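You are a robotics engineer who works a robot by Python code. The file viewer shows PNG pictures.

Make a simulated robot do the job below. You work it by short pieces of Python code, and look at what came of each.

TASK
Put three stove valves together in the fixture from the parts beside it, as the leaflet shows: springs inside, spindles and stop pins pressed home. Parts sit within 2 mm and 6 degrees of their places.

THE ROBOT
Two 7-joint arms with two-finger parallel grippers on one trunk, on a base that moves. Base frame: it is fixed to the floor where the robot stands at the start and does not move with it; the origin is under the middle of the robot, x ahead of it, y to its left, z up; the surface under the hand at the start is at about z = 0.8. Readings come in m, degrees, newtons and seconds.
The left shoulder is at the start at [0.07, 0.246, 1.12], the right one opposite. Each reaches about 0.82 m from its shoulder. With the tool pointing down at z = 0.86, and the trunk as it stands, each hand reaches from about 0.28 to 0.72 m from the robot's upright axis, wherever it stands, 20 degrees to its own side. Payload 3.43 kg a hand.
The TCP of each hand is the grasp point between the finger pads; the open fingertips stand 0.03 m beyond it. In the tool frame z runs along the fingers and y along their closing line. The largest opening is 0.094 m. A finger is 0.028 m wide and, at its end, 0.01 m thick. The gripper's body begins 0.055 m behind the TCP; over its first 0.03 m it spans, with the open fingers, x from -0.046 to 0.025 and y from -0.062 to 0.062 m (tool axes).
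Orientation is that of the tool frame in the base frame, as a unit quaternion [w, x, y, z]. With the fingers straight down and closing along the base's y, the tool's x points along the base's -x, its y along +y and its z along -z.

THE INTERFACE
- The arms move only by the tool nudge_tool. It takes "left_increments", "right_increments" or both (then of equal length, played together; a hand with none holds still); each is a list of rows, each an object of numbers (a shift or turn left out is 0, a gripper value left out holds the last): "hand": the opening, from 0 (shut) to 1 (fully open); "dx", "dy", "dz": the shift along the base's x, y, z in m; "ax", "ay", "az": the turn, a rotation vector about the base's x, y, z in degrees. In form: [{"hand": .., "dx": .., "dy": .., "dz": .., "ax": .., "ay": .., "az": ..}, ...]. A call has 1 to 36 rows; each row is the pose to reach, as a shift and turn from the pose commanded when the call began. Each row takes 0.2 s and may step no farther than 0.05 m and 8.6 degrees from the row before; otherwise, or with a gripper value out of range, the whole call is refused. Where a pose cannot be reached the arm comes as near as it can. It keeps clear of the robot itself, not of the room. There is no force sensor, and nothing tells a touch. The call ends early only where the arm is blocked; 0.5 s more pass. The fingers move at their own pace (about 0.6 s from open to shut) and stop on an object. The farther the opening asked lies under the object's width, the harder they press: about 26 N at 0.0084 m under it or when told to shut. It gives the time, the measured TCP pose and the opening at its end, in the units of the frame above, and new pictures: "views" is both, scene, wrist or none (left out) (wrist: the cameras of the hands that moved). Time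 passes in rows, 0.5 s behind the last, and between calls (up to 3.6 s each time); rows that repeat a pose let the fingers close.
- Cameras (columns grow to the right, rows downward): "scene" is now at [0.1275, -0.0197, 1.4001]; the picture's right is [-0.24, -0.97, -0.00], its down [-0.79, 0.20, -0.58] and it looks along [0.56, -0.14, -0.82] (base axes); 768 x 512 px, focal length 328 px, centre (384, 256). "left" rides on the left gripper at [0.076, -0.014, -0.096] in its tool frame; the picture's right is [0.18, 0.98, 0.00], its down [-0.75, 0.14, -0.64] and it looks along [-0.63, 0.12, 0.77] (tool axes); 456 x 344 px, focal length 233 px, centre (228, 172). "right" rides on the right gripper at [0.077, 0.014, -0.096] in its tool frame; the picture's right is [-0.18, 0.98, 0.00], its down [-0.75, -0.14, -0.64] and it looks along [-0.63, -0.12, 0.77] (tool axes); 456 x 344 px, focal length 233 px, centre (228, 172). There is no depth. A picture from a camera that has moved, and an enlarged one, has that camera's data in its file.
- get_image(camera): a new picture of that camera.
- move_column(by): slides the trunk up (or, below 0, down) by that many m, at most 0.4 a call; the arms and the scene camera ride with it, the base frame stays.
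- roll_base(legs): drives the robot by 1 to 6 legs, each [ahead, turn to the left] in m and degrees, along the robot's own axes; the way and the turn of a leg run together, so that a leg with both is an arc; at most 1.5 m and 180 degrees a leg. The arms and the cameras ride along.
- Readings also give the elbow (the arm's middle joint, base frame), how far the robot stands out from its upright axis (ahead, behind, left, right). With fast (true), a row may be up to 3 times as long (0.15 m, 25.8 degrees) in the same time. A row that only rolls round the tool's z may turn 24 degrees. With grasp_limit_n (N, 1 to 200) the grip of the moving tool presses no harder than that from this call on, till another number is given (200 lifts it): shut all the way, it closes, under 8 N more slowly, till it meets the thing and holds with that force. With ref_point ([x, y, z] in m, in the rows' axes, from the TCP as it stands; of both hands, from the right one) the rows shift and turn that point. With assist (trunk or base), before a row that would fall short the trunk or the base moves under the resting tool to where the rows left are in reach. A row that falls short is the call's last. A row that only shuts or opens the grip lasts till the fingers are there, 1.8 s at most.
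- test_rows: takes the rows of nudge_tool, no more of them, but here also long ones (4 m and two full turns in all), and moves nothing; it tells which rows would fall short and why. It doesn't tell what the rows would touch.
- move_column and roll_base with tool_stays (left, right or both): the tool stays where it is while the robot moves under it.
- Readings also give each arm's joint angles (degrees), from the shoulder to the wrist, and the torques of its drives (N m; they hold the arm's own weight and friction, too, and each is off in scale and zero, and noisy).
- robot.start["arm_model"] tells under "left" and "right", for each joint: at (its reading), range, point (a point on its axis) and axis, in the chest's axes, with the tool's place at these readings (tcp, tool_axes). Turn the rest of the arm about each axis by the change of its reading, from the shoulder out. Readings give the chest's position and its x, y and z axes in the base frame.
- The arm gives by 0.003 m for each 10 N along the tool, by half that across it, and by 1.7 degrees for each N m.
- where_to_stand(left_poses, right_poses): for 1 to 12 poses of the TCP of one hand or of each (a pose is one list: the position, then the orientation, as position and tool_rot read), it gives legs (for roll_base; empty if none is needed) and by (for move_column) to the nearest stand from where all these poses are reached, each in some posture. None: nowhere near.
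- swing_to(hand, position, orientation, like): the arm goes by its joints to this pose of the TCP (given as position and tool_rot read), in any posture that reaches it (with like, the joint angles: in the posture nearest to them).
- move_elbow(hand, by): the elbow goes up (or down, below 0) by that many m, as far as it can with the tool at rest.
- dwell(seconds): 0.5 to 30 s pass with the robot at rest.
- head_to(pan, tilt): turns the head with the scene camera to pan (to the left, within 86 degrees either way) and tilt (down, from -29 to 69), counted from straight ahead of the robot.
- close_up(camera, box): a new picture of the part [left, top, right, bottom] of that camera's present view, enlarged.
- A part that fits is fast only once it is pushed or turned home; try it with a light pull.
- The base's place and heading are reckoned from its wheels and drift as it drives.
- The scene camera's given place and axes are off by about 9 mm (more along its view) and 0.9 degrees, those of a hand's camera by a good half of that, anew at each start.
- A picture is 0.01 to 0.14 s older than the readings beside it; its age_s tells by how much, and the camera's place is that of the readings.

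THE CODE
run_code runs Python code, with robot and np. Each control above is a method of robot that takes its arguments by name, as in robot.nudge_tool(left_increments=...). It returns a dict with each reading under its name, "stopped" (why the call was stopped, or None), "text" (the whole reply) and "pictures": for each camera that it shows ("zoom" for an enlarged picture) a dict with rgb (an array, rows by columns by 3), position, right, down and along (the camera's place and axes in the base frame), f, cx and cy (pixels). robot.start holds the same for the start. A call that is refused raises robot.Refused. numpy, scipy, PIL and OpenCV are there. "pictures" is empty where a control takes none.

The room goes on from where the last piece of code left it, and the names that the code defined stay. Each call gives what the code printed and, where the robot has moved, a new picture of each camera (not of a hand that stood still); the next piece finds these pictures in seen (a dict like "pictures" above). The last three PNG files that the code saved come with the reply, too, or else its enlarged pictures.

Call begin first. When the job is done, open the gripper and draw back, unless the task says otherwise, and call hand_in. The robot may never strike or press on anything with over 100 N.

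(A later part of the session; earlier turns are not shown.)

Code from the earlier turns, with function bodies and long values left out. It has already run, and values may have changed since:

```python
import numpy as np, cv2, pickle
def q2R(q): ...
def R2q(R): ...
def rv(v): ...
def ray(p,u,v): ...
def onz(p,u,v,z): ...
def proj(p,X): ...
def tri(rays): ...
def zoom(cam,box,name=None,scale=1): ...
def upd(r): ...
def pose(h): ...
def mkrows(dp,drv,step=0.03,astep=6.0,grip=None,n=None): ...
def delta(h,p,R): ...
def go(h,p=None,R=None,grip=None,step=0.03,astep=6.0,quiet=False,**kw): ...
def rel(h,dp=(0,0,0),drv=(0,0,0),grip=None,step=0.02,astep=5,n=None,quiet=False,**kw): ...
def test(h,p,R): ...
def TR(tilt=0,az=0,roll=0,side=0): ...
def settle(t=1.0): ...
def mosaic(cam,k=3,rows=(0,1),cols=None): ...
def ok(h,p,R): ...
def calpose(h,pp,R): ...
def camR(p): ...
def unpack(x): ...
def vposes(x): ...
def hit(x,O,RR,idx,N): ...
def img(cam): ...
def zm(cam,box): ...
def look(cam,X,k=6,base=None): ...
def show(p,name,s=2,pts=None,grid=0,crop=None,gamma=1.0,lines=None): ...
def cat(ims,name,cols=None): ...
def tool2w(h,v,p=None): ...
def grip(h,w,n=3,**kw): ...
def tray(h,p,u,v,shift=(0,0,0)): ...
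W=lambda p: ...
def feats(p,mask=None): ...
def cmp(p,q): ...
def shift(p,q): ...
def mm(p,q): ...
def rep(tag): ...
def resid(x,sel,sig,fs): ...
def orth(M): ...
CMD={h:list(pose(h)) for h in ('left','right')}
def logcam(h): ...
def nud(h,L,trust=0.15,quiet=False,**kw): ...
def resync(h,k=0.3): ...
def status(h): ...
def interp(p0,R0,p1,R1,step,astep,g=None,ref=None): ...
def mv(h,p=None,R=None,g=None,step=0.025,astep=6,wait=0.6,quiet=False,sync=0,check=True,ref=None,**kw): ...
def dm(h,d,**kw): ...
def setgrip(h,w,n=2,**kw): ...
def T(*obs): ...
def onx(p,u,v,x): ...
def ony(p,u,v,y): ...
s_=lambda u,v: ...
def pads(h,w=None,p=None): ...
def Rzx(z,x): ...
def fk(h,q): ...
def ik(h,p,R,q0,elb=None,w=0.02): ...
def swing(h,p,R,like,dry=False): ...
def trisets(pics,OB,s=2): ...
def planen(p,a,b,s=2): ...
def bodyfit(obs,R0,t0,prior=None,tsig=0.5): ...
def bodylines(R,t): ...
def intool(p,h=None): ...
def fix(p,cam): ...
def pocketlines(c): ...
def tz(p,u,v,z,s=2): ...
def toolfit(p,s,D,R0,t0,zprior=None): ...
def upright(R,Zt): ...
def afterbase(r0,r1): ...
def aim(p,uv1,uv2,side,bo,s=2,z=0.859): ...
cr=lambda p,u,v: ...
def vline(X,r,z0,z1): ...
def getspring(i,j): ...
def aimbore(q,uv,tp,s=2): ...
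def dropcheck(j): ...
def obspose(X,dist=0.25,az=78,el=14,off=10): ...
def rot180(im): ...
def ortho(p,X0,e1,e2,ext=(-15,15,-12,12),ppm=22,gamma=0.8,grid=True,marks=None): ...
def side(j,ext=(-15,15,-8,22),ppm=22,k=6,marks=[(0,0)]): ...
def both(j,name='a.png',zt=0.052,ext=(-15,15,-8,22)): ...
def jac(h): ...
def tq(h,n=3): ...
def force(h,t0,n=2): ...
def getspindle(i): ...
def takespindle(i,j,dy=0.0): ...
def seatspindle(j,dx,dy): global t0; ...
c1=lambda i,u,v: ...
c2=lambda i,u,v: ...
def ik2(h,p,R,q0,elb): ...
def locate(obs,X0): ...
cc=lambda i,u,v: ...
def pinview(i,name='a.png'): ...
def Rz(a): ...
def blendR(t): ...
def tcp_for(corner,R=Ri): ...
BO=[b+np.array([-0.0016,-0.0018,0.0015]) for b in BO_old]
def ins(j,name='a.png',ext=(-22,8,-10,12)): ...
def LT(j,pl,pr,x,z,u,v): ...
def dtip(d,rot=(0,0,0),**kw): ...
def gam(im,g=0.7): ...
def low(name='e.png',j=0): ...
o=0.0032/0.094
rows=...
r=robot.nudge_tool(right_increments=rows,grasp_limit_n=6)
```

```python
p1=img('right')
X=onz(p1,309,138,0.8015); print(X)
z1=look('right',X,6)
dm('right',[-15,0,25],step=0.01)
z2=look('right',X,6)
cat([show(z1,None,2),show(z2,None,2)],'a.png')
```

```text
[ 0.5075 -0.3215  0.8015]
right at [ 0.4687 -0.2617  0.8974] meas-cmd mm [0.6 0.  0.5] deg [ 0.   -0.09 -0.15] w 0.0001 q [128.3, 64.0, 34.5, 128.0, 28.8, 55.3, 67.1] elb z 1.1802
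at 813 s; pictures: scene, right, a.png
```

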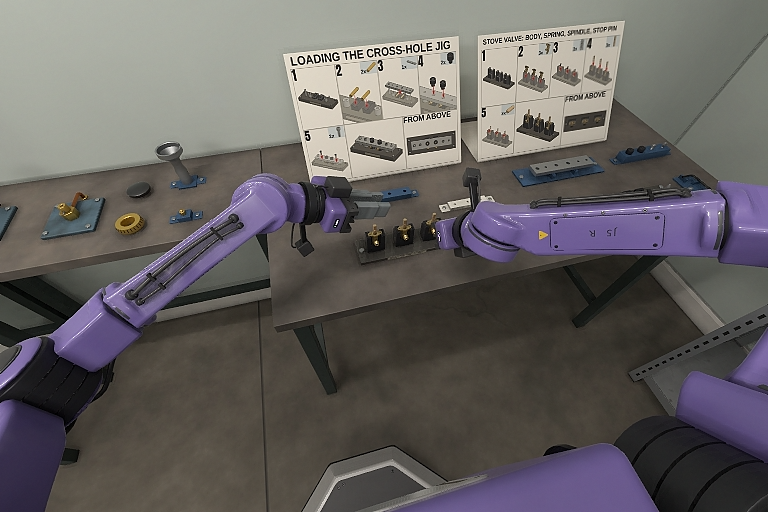

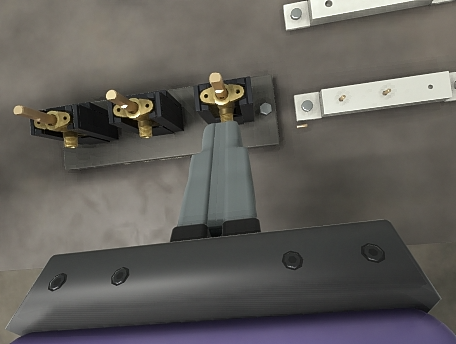

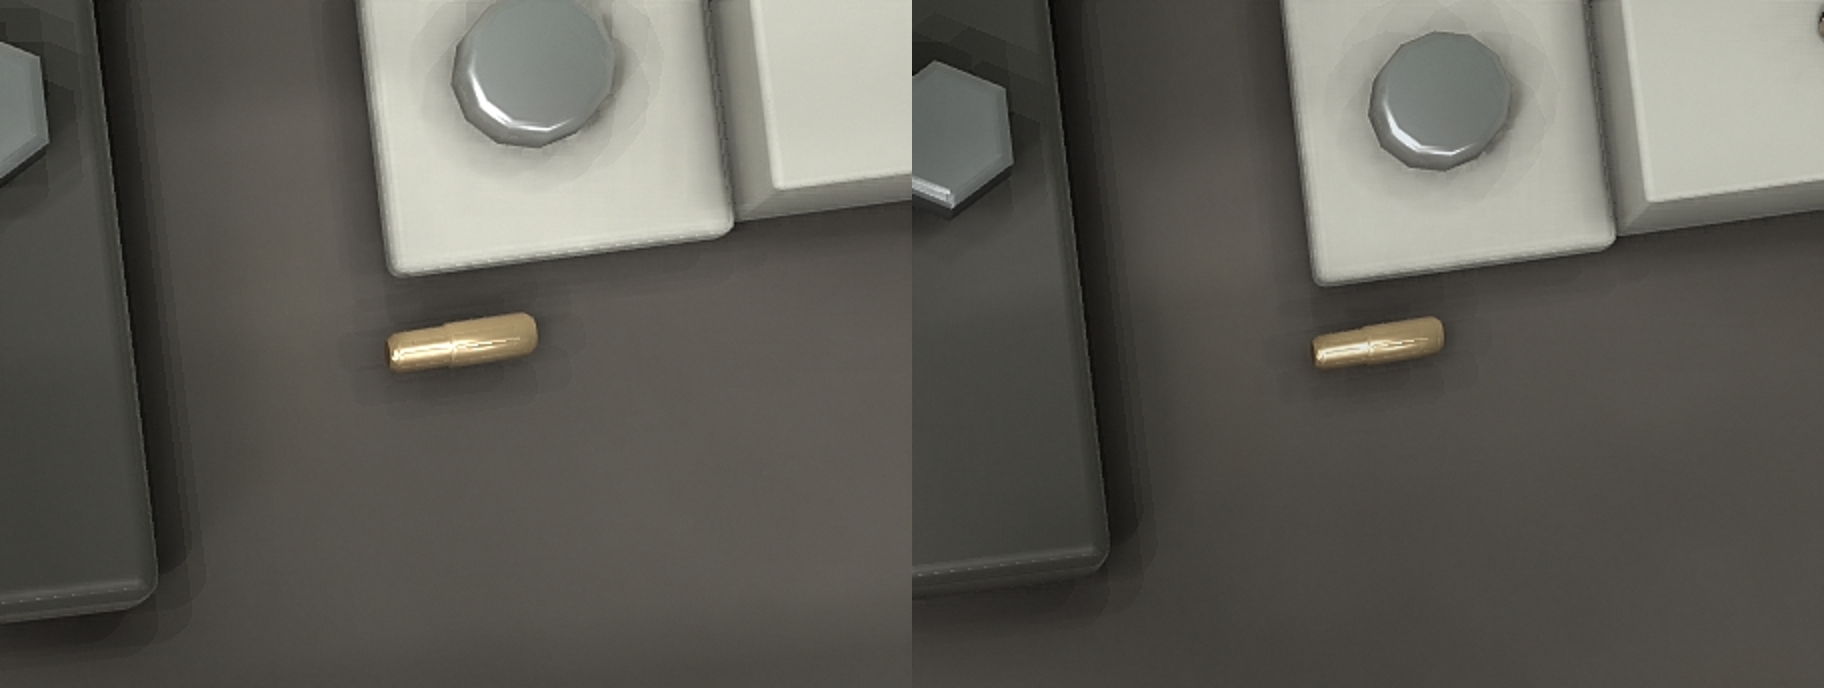

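```python
for (u,v) in [(399,353),(532,333),(455,346)]:
    print(np.round(onz(z2,u/2,v/2,0.8015),4))
print('tab corner',T((z1,2,395,273),(z2,2,409,283)), onz(z2,409/2,283/2,0.8025), onz(z2,700/2,246/2,0.8025))
print('plate corner', onz(z2,195/2,552/2,0.806))
Rv=Rzx([0,0,-1],[1,0,0])
for j in range(3):
    print(j,test('right',BO[j]+[-0.018,0,0.031],Rv))
Rq=Rzx([0,0,-1],[0,1,0])
print(test('right',[0.49,-0.335,0.83],Rq))
ps=look('scene',np.array([0.80,-0.47,0.93]),4)
print(robot.start['arm_model']['right'] if False else [ (j['range']) for j in robot.start['arm_model']['right']['joints']] if 'joints' in robot.start['arm_model']['right'] else robot.start['arm_model']['right'].keys())
```

```text
[ 0.5073 -0.3173  0.8015]
[ 0.5076 -0.327   0.8015]
[ 0.5073 -0.3214  0.8015]
tab corner (array([ 0.514 , -0.3198,  0.7943]), array([0.17, 0.17])) [ 0.5122 -0.3184  0.8025] [ 0.5122 -0.3393  0.8025]
plate corner [ 0.4936 -0.3004  0.806 ]
0 every row is in reach
1 every row is in reach
2 every row is in reach
every row is in reach
dict_keys(['at', 'range', 'point', 'axis', 'slides', 'tcp', 'tool_axes'])
at 813 s; pictures: scene, 1871_zoom.png
```

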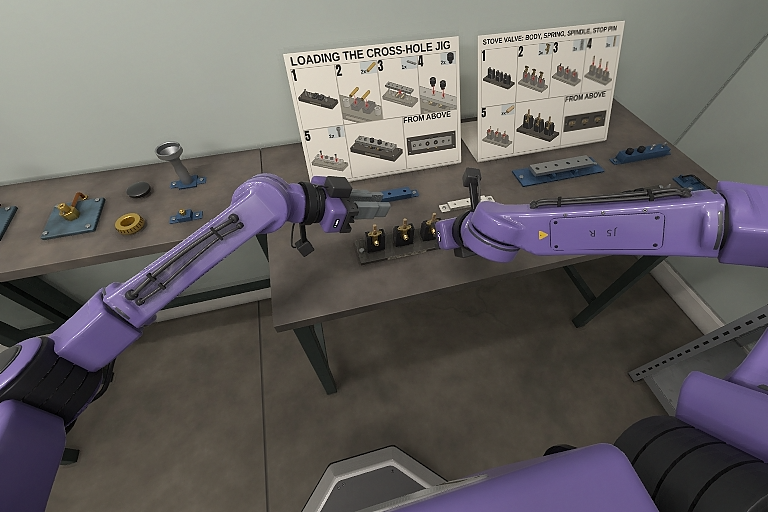

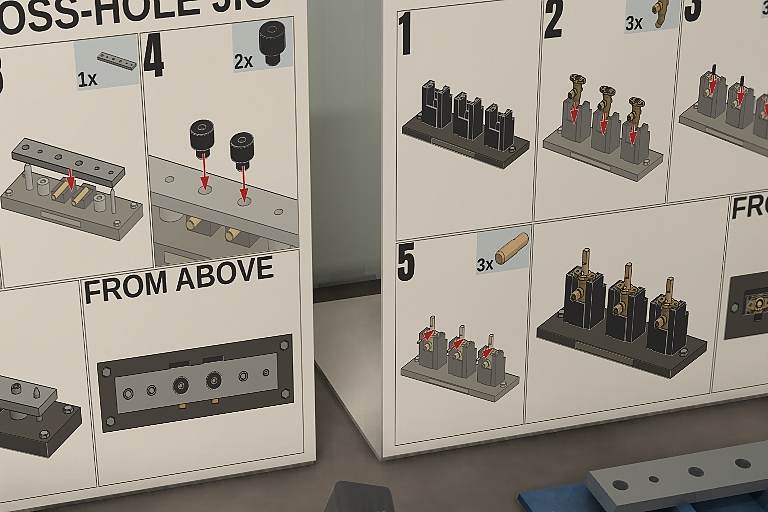

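```python
def pitchR(t): 
    t=np.radians(t); return Rzx([np.cos(t),0,-np.sin(t)],[np.sin(t),0,np.cos(t)])
Rs=pitchR(48)
corB=np.array([-.0132,0,.0305])
XP=np.array([0.5074,-0.3222,0.8015])
mv('right',np.array([0.490,-0.322,0.875])-Rs@corB,Rs)
mv('right',np.array([0.5105,-0.322,0.815])-Rs@corB,Rs,step=0.012)
def tab(X,name='a.png',ext=(-22,12,-6,20),k=6):
    pl=look('left',np.array(X)+[(ext[0]+ext[1])/2000,0,(ext[2]+ext[3])/2000],k)
    a=ortho(pl,np.array([X[0],X[1],0.80]),np.array([1,0,0]),np.array([0,0,1]),ext=ext,ppm=26,gamma=0.7)
    pr=look('right',X,4)
    cat([a,show(pr,None,2)],name)
    return pl,pr
pl,pr=tab(XP)
```

```text
right at [ 0.4805 -0.3198  0.9058] meas-cmd mm [ 1.1  2.2 -0.7] deg [-0.15  0.16  0.07] w 0.0001 q [135.0, 72.8, 29.6, 124.3, 35.5, 52.6, 54.2] elb z 1.165
right at [ 0.4987 -0.3223  0.8479] meas-cmd mm [-1.2 -0.3  1.4] deg [-0.15 -0.09  0.07] w 0.0001 q [121.0, 65.7, 33.0, 116.7, 27.3, 44.5, 67.9] elb z 1.1576
at 818 s; pictures: scene, right, a.png
```

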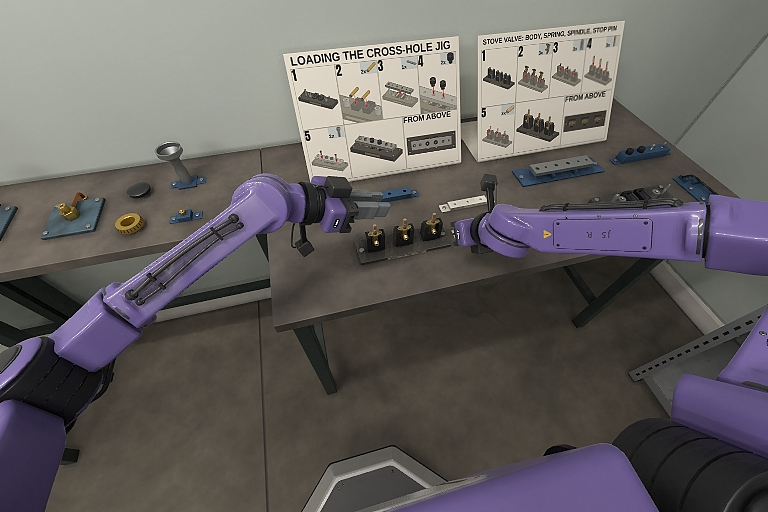

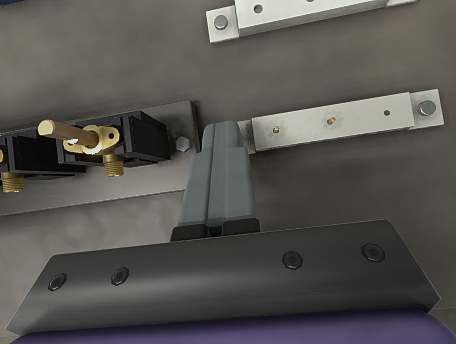

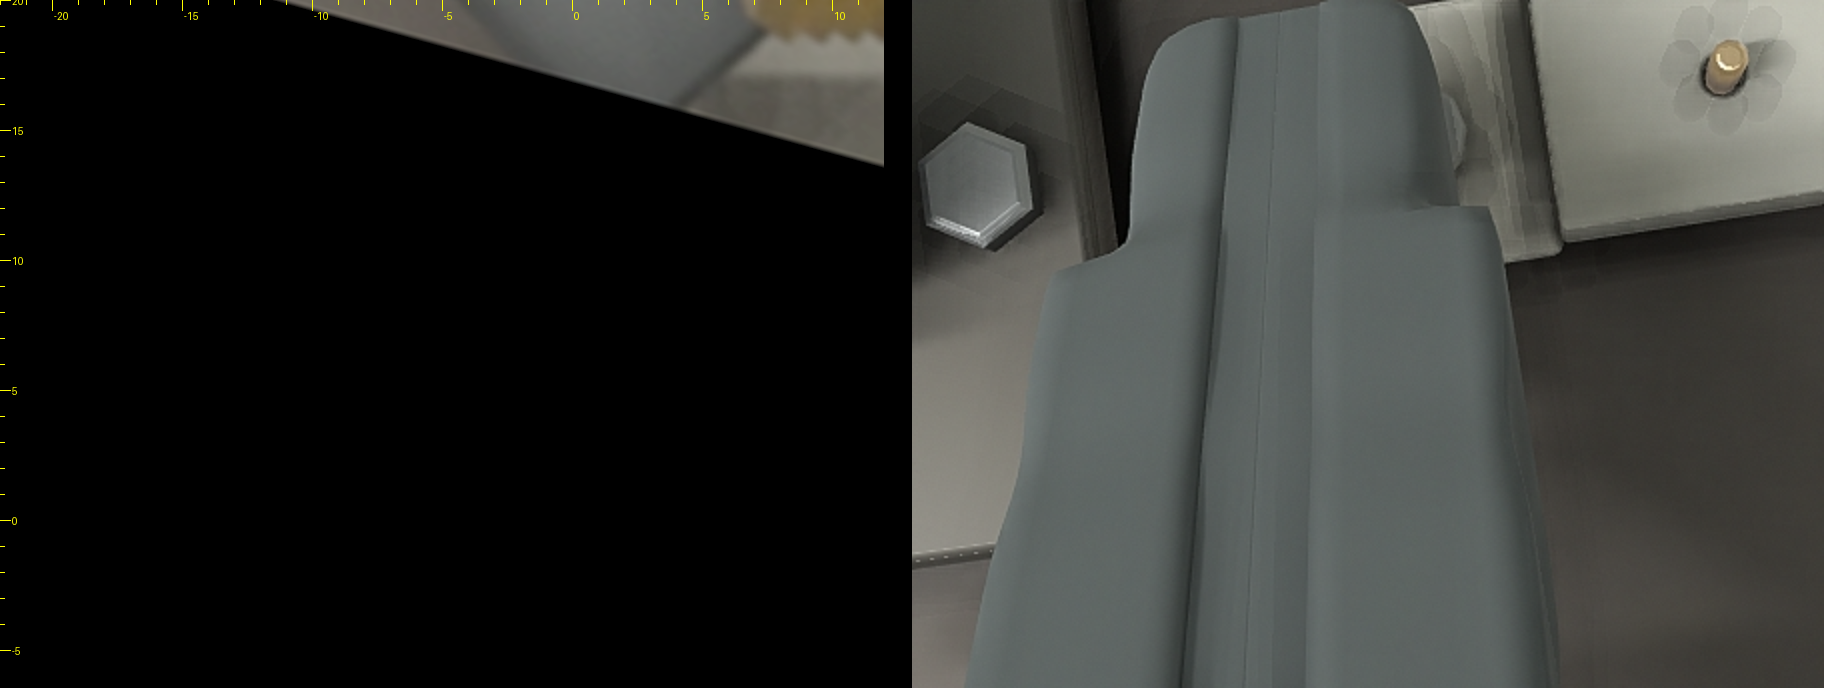

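```python
pp,Ro=obspose(XP+[-0.005,0,0.004],dist=0.30,az=76,el=22)
print(pp,pp+Ro@np.array([0.076,-0.014,-0.096]),pp+Ro@np.array([0,0,0.03]),test('left',pp,Ro))
```

```text
[ 0.4791 -0.1705  0.9305] [ 0.436  -0.0558  0.9169] [ 0.4852 -0.1951  0.9146] every row is in reach
at 818 s; pictures: scene
```

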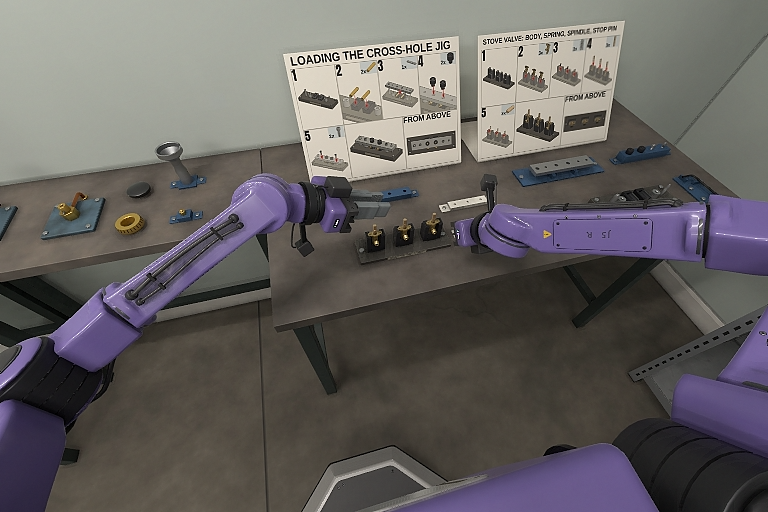

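```python
mv('left',pp,Ro,step=0.015)
pl,pr=tab(XP)
```

```text
left at [ 0.4807 -0.1701  0.9311] meas-cmd mm [1.6 0.4 0.6] deg [-0.22 -0.22  0.23] w 0.0199 q [69.2, 14.0, 101.5, 85.4, -89.5, -42.6, -1.0] elb z 1.0166
at 820 s; pictures: scene, left, a.png
```

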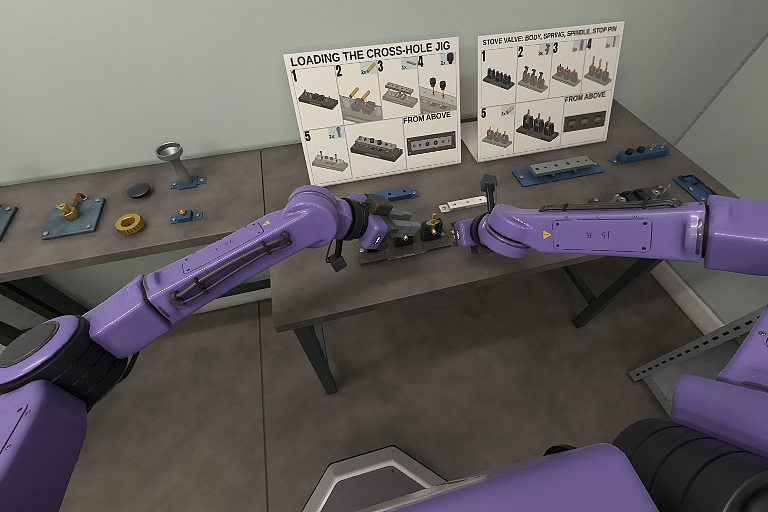

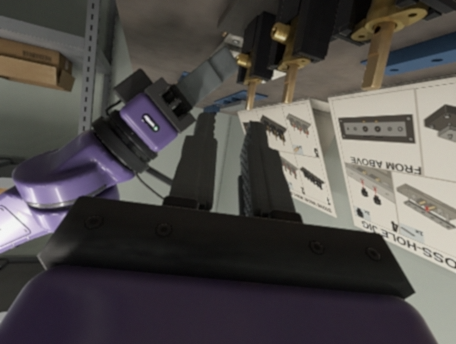

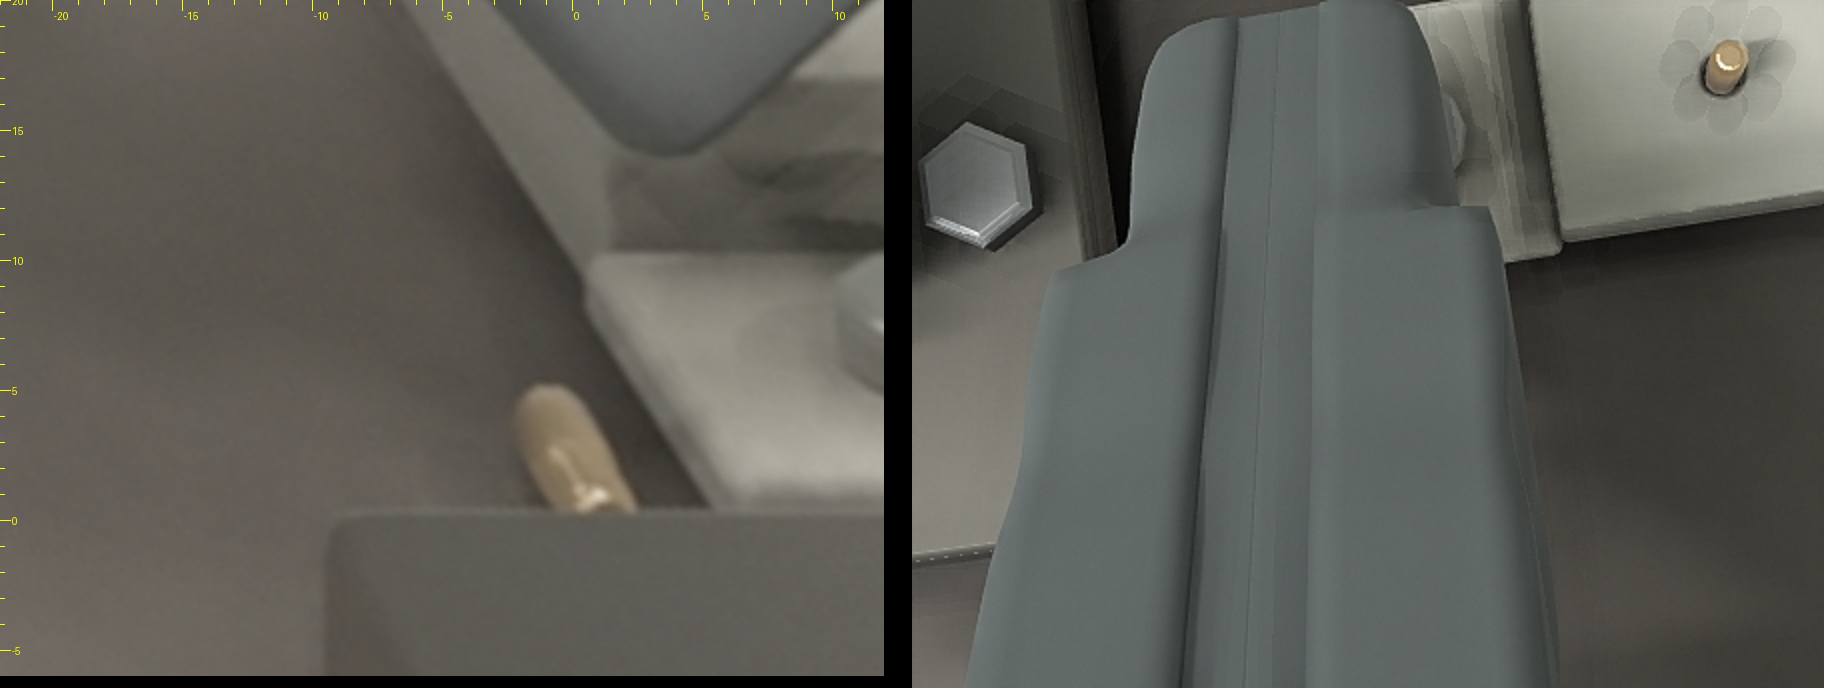

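```python
dm('right',[1.0,0,-11],step=0.004)
pl,pr=tab(XP)
```

```text
right at [ 0.4999 -0.3217  0.8363] meas-cmd mm [-1.   0.3  0.8] deg [-0.15  0.06  0.07] w 0.0001 q [118.3, 64.8, 33.7, 115.4, 25.3, 43.5, 70.3] elb z 1.1564
at 821 s; pictures: scene, right, a.png
```

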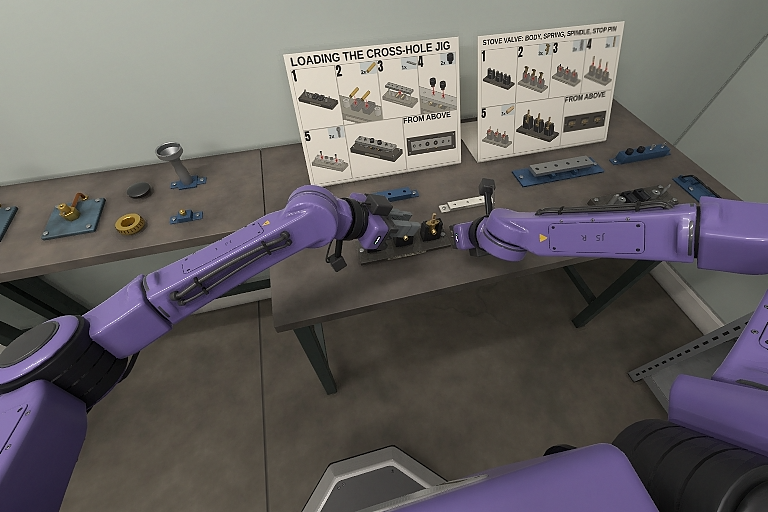

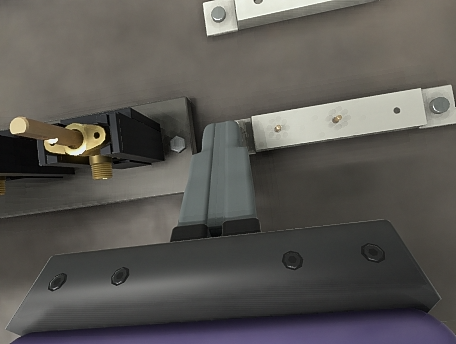

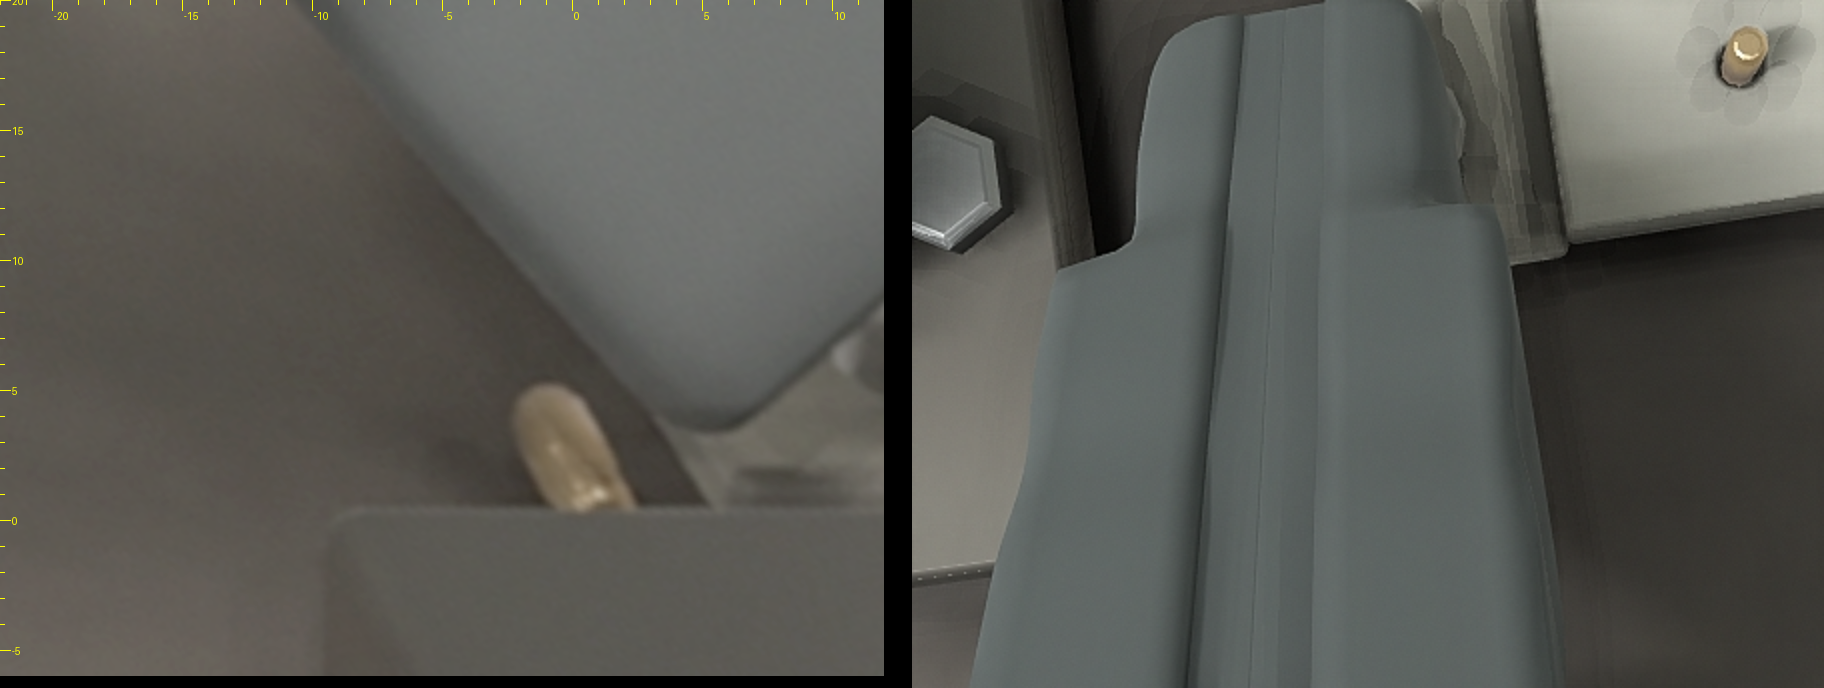

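```python
dm('right',[-0.7,0,-4.0],step=0.001)
pl,pr=tab(XP,'b.png')
dm('right',[-5,0,0],step=0.0007)
pl,pr=tab(XP)
```

```text
right at [ 0.4997 -0.3208  0.832 ] meas-cmd mm [-0.5  1.2  0.5] deg [-0.26 -0.09  0.02] w 0.0001 q [117.4, 64.6, 34.0, 115.2, 24.3, 43.3, 71.3] elb z 1.1534
right at [ 0.4938 -0.3219  0.8322] meas-cmd mm [-1.4  0.1  0.7] deg [-0.15  0.06  0.07] w 0.0001 q [117.8, 65.6, 33.6, 116.3, 23.4, 43.9, 71.2] elb z 1.1516
at 826 s; pictures: scene, right, b.png, a.png
```

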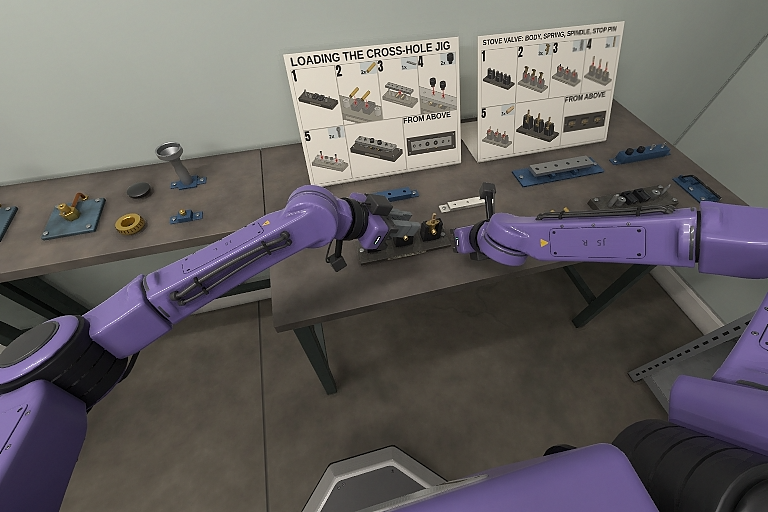

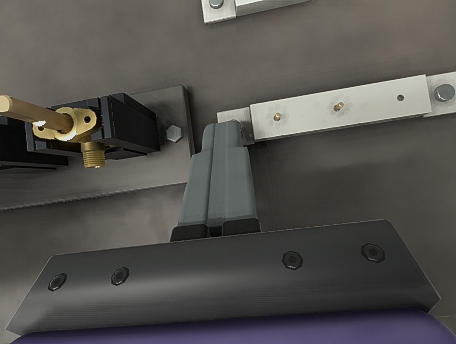

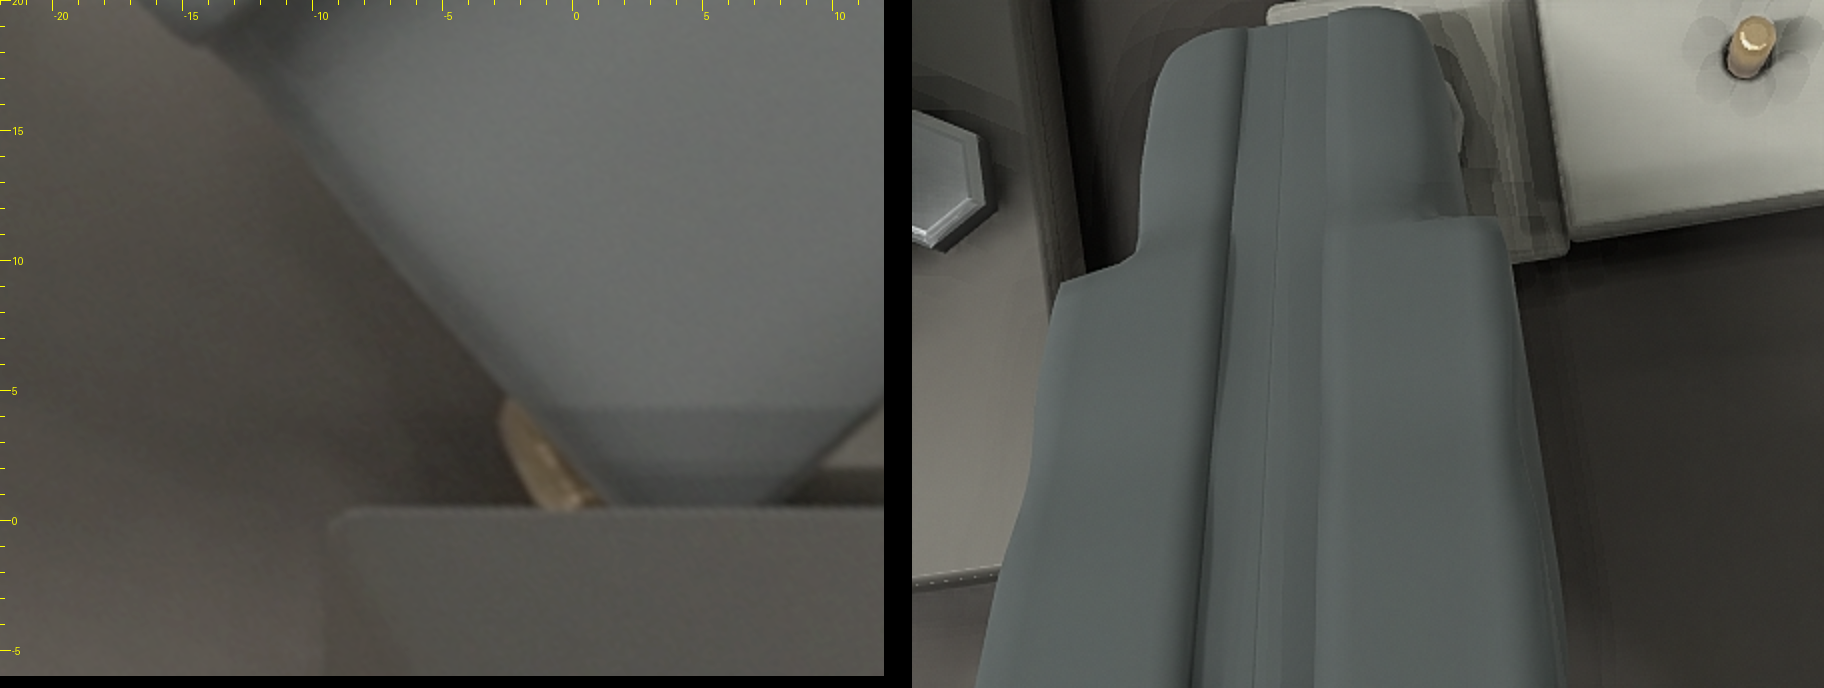

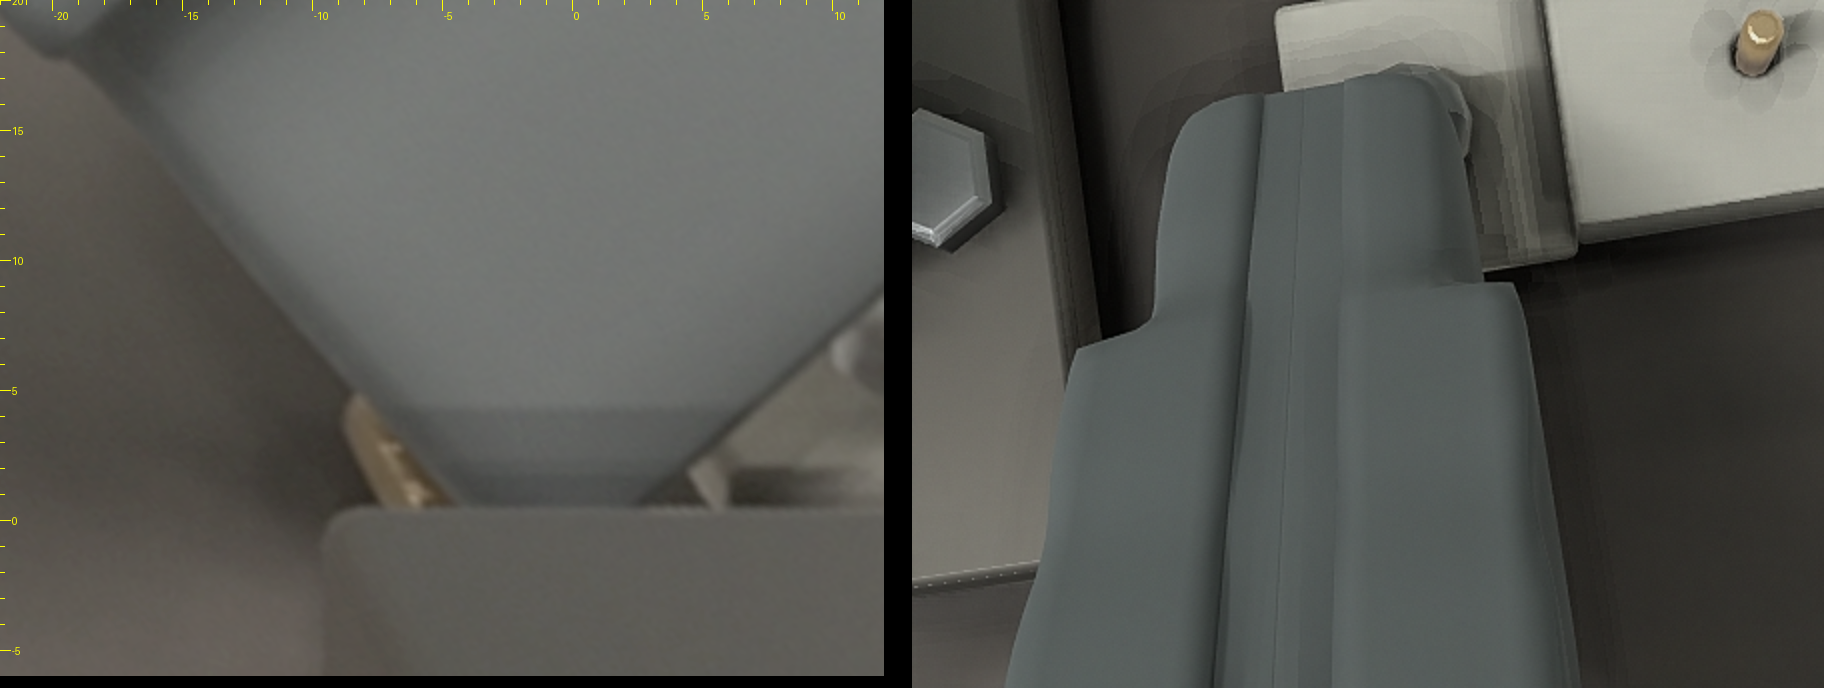

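```python
dm('right',[-18,0,0],step=0.001)
XP2=XP+[-0.024,0,0]
pl,pr=tab(XP2,'b.png',ext=(-17,17,-6,20))
dm('right',[2,0,2],step=0.001)
dm('right',[0,0,25],step=0.008)
pl,pr=tab(XP2,'a.png',ext=(-17,17,-6,20))
```

```text
right at [ 0.4771 -0.3219  0.8321] meas-cmd mm [-0.1  0.1  0.6] deg [-0.15  0.06  0.07] w 0.0001 q [119.3, 68.9, 32.1, 119.9, 20.8, 45.9, 70.4] elb z 1.1515
right at [ 0.4799 -0.3229  0.834 ] meas-cmd mm [ 0.7 -0.9  0.5] deg [-0.11 -0.09 -0.04] w 0.0001 q [119.6, 68.5, 32.2, 119.6, 21.7, 45.8, 70.0] elb z 1.1515
right at [ 0.4794 -0.3212  0.8589] meas-cmd mm [0.2 0.8 0.4] deg [-0.11  0.06 -0.04] w 0.0001 q [125.0, 70.3, 31.0, 121.7, 26.5, 47.9, 64.4] elb z 1.1576
at 834 s; pictures: scene, right, b.png, a.png
```

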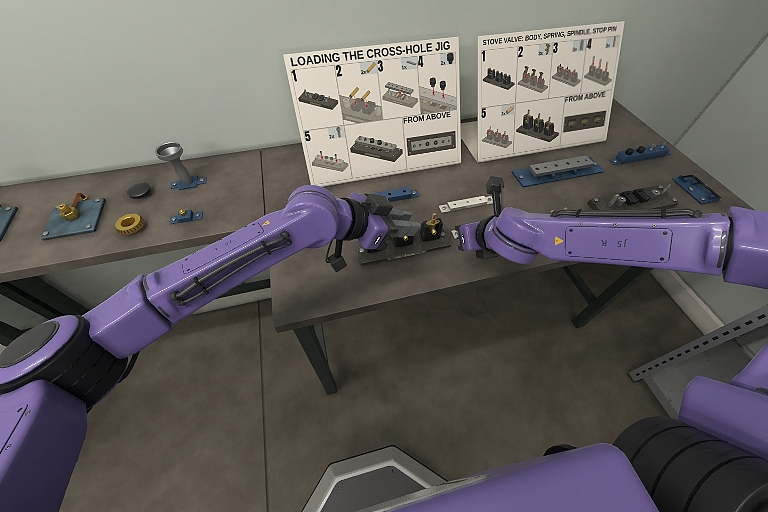

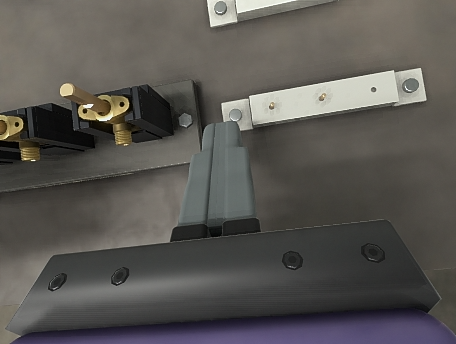

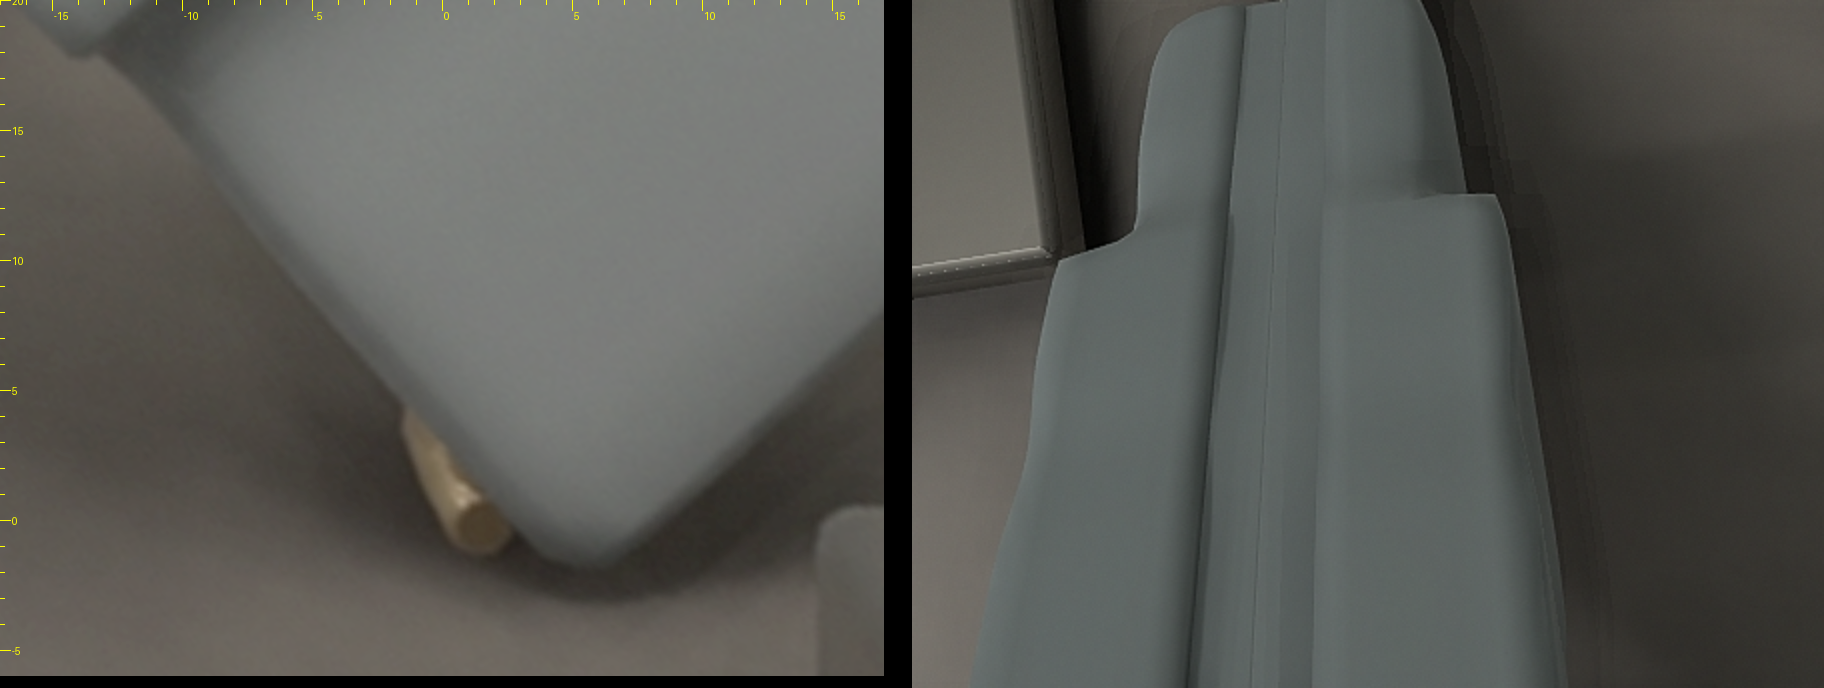

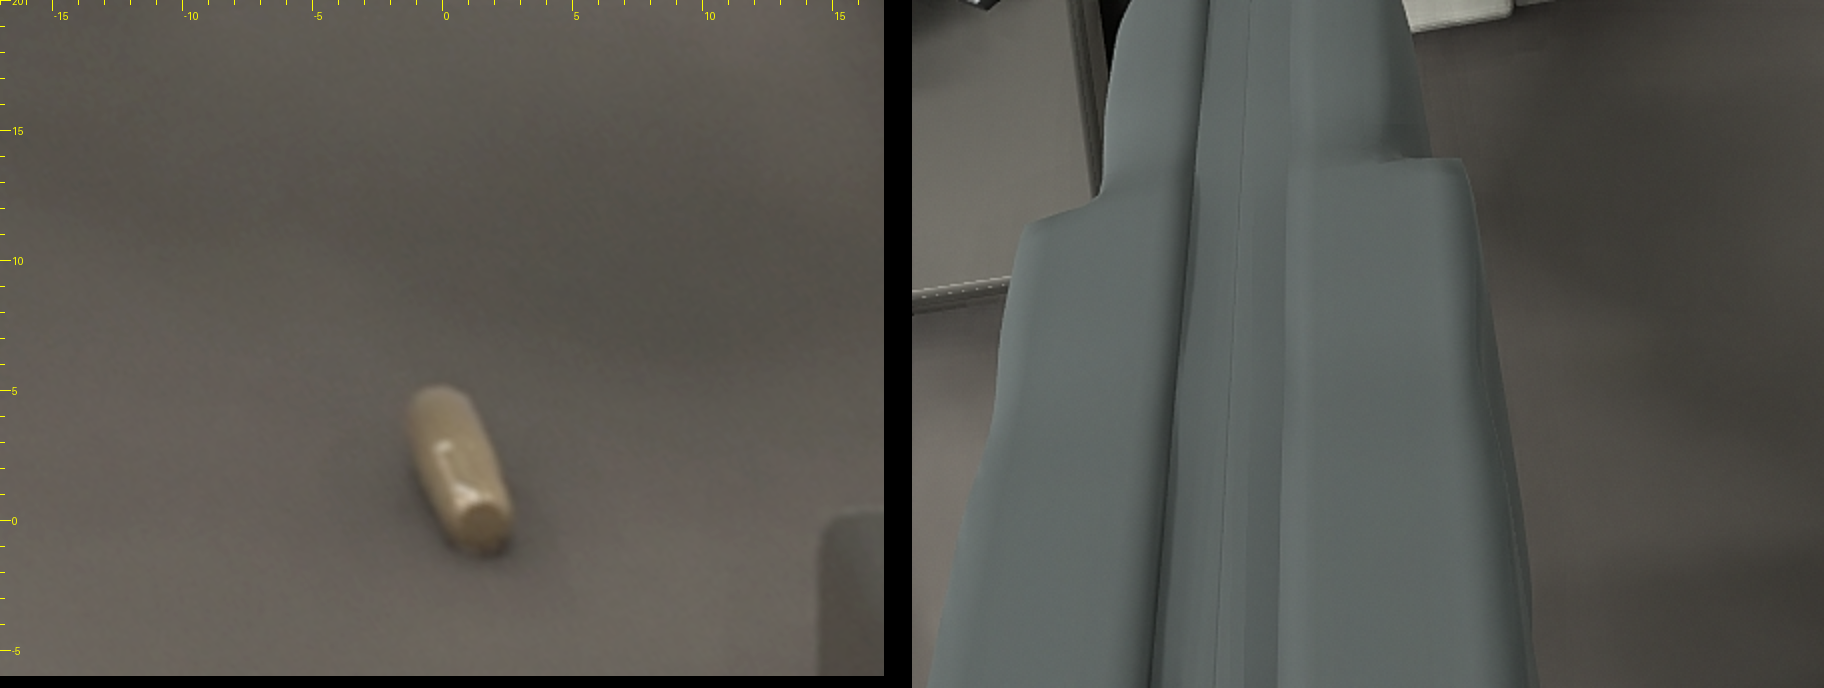

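```python
XP2=np.array([0.4840,-0.3222,0.8015])
pp,Ro=obspose(XP2+[0,0,0.004],dist=0.335,az=82,el=19)
print(pp,pp+Ro@np.array([0.076,-0.014,-0.096]),pp+Ro@np.array([0,0,0.03]),test('left',pp,Ro))
mv('left',pp,Ro,step=0.015)
mv('right',[0.484,-0.345,0.89],Rs)
mv('right',[0.484,-0.345,0.885],pitchR(90),g=0.010)
mv('right',[0.484,-0.338,0.86],Rq)
pl,pr=tab(XP2,'a.png',ext=(-17,17,-6,20))
```

```text
[ 0.4712 -0.1298  0.9337] [ 0.4405 -0.0121  0.9138] [ 0.4748 -0.1558  0.9192] every row is in reach
left at [ 0.4724 -0.1309  0.9335] meas-cmd mm [ 1.2 -1.1 -0.2] deg [-0.1   0.15  0.1 ] w 0.0199 q [65.3, 21.3, 105.9, 90.0, -76.4, -45.0, -16.8] elb z 1.0017
right at [ 0.4833 -0.345   0.8891] meas-cmd mm [-0.7  0.  -0.9] deg [-0.04  0.06  0.11] w 0.0001 q [133.5, 75.6, 28.4, 121.4, 35.4, 48.8, 51.9] elb z 1.1519
right at [ 0.4838 -0.3449  0.8853] meas-cmd mm [-0.2  0.1  0.3] deg [ 0.34 -0.11  0.  ] w 0.0102 q [125.6, 49.9, 34.8, 92.8, 91.9, 75.8, 5.2] elb z 1.2088
right at [ 0.4842 -0.3391  0.8607] meas-cmd mm [ 0.2 -1.1  0.7] deg [ 0.    0.16 -0.24] w 0.0102 q [121.1, 49.2, 36.6, 92.0, 90.9, 73.5, -82.5] elb z 1.1986
at 845 s; pictures: scene, right, left, a.png
```

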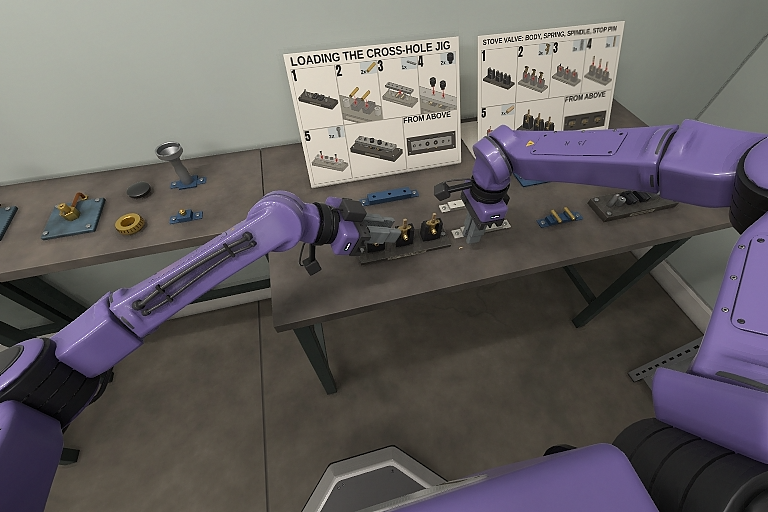

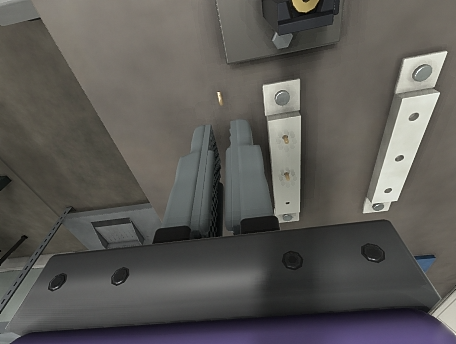

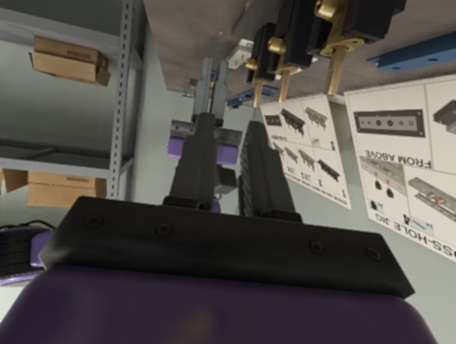

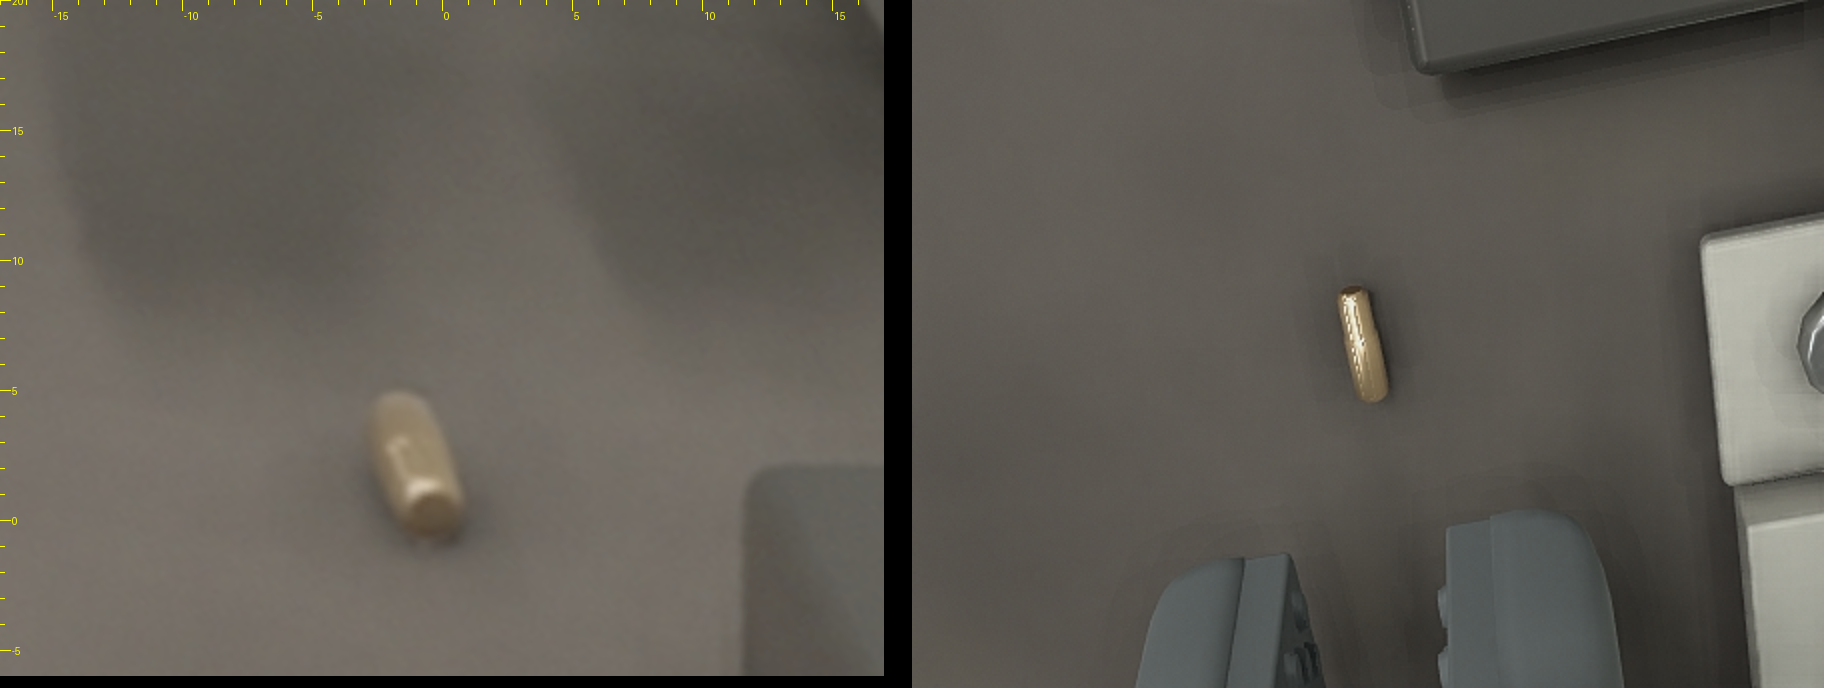

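```python
A=onz(pr,441/2,291/2,0.8015); B=onz(pr,462/2,398/2,0.8015)
print(A,B,np.linalg.norm(A-B),np.degrees(np.arctan2(*(A-B)[[1,0]])))
d=(A-B)/np.linalg.norm(A-B)
Rq=Rzx([0,0,-1],d)
C=B+d*0.0046; C[2]=0.806
mv('right',C-Rq@np.array([.0132,0,.0305]),Rq,step=0.008)
pl,pr=tab(XP2,'a.png',ext=(-17,17,-6,20))
pr=look('right',XP2,6); show(pr,'b.png',2)
```

```text
[ 0.4837 -0.3176  0.8015] [ 0.4835 -0.3269  0.8015] 0.00927514849932841 89.02794145179588
right at [ 0.4822 -0.3346  0.8378] meas-cmd mm [-1.2  0.9  1.3] deg [0.08 0.24 0.24] w 0.0102 q [117.7, 48.5, 37.0, 91.3, 90.8, 70.4, -80.1] elb z 1.1868
at 847 s; pictures: scene, right, a.png, b.png
```

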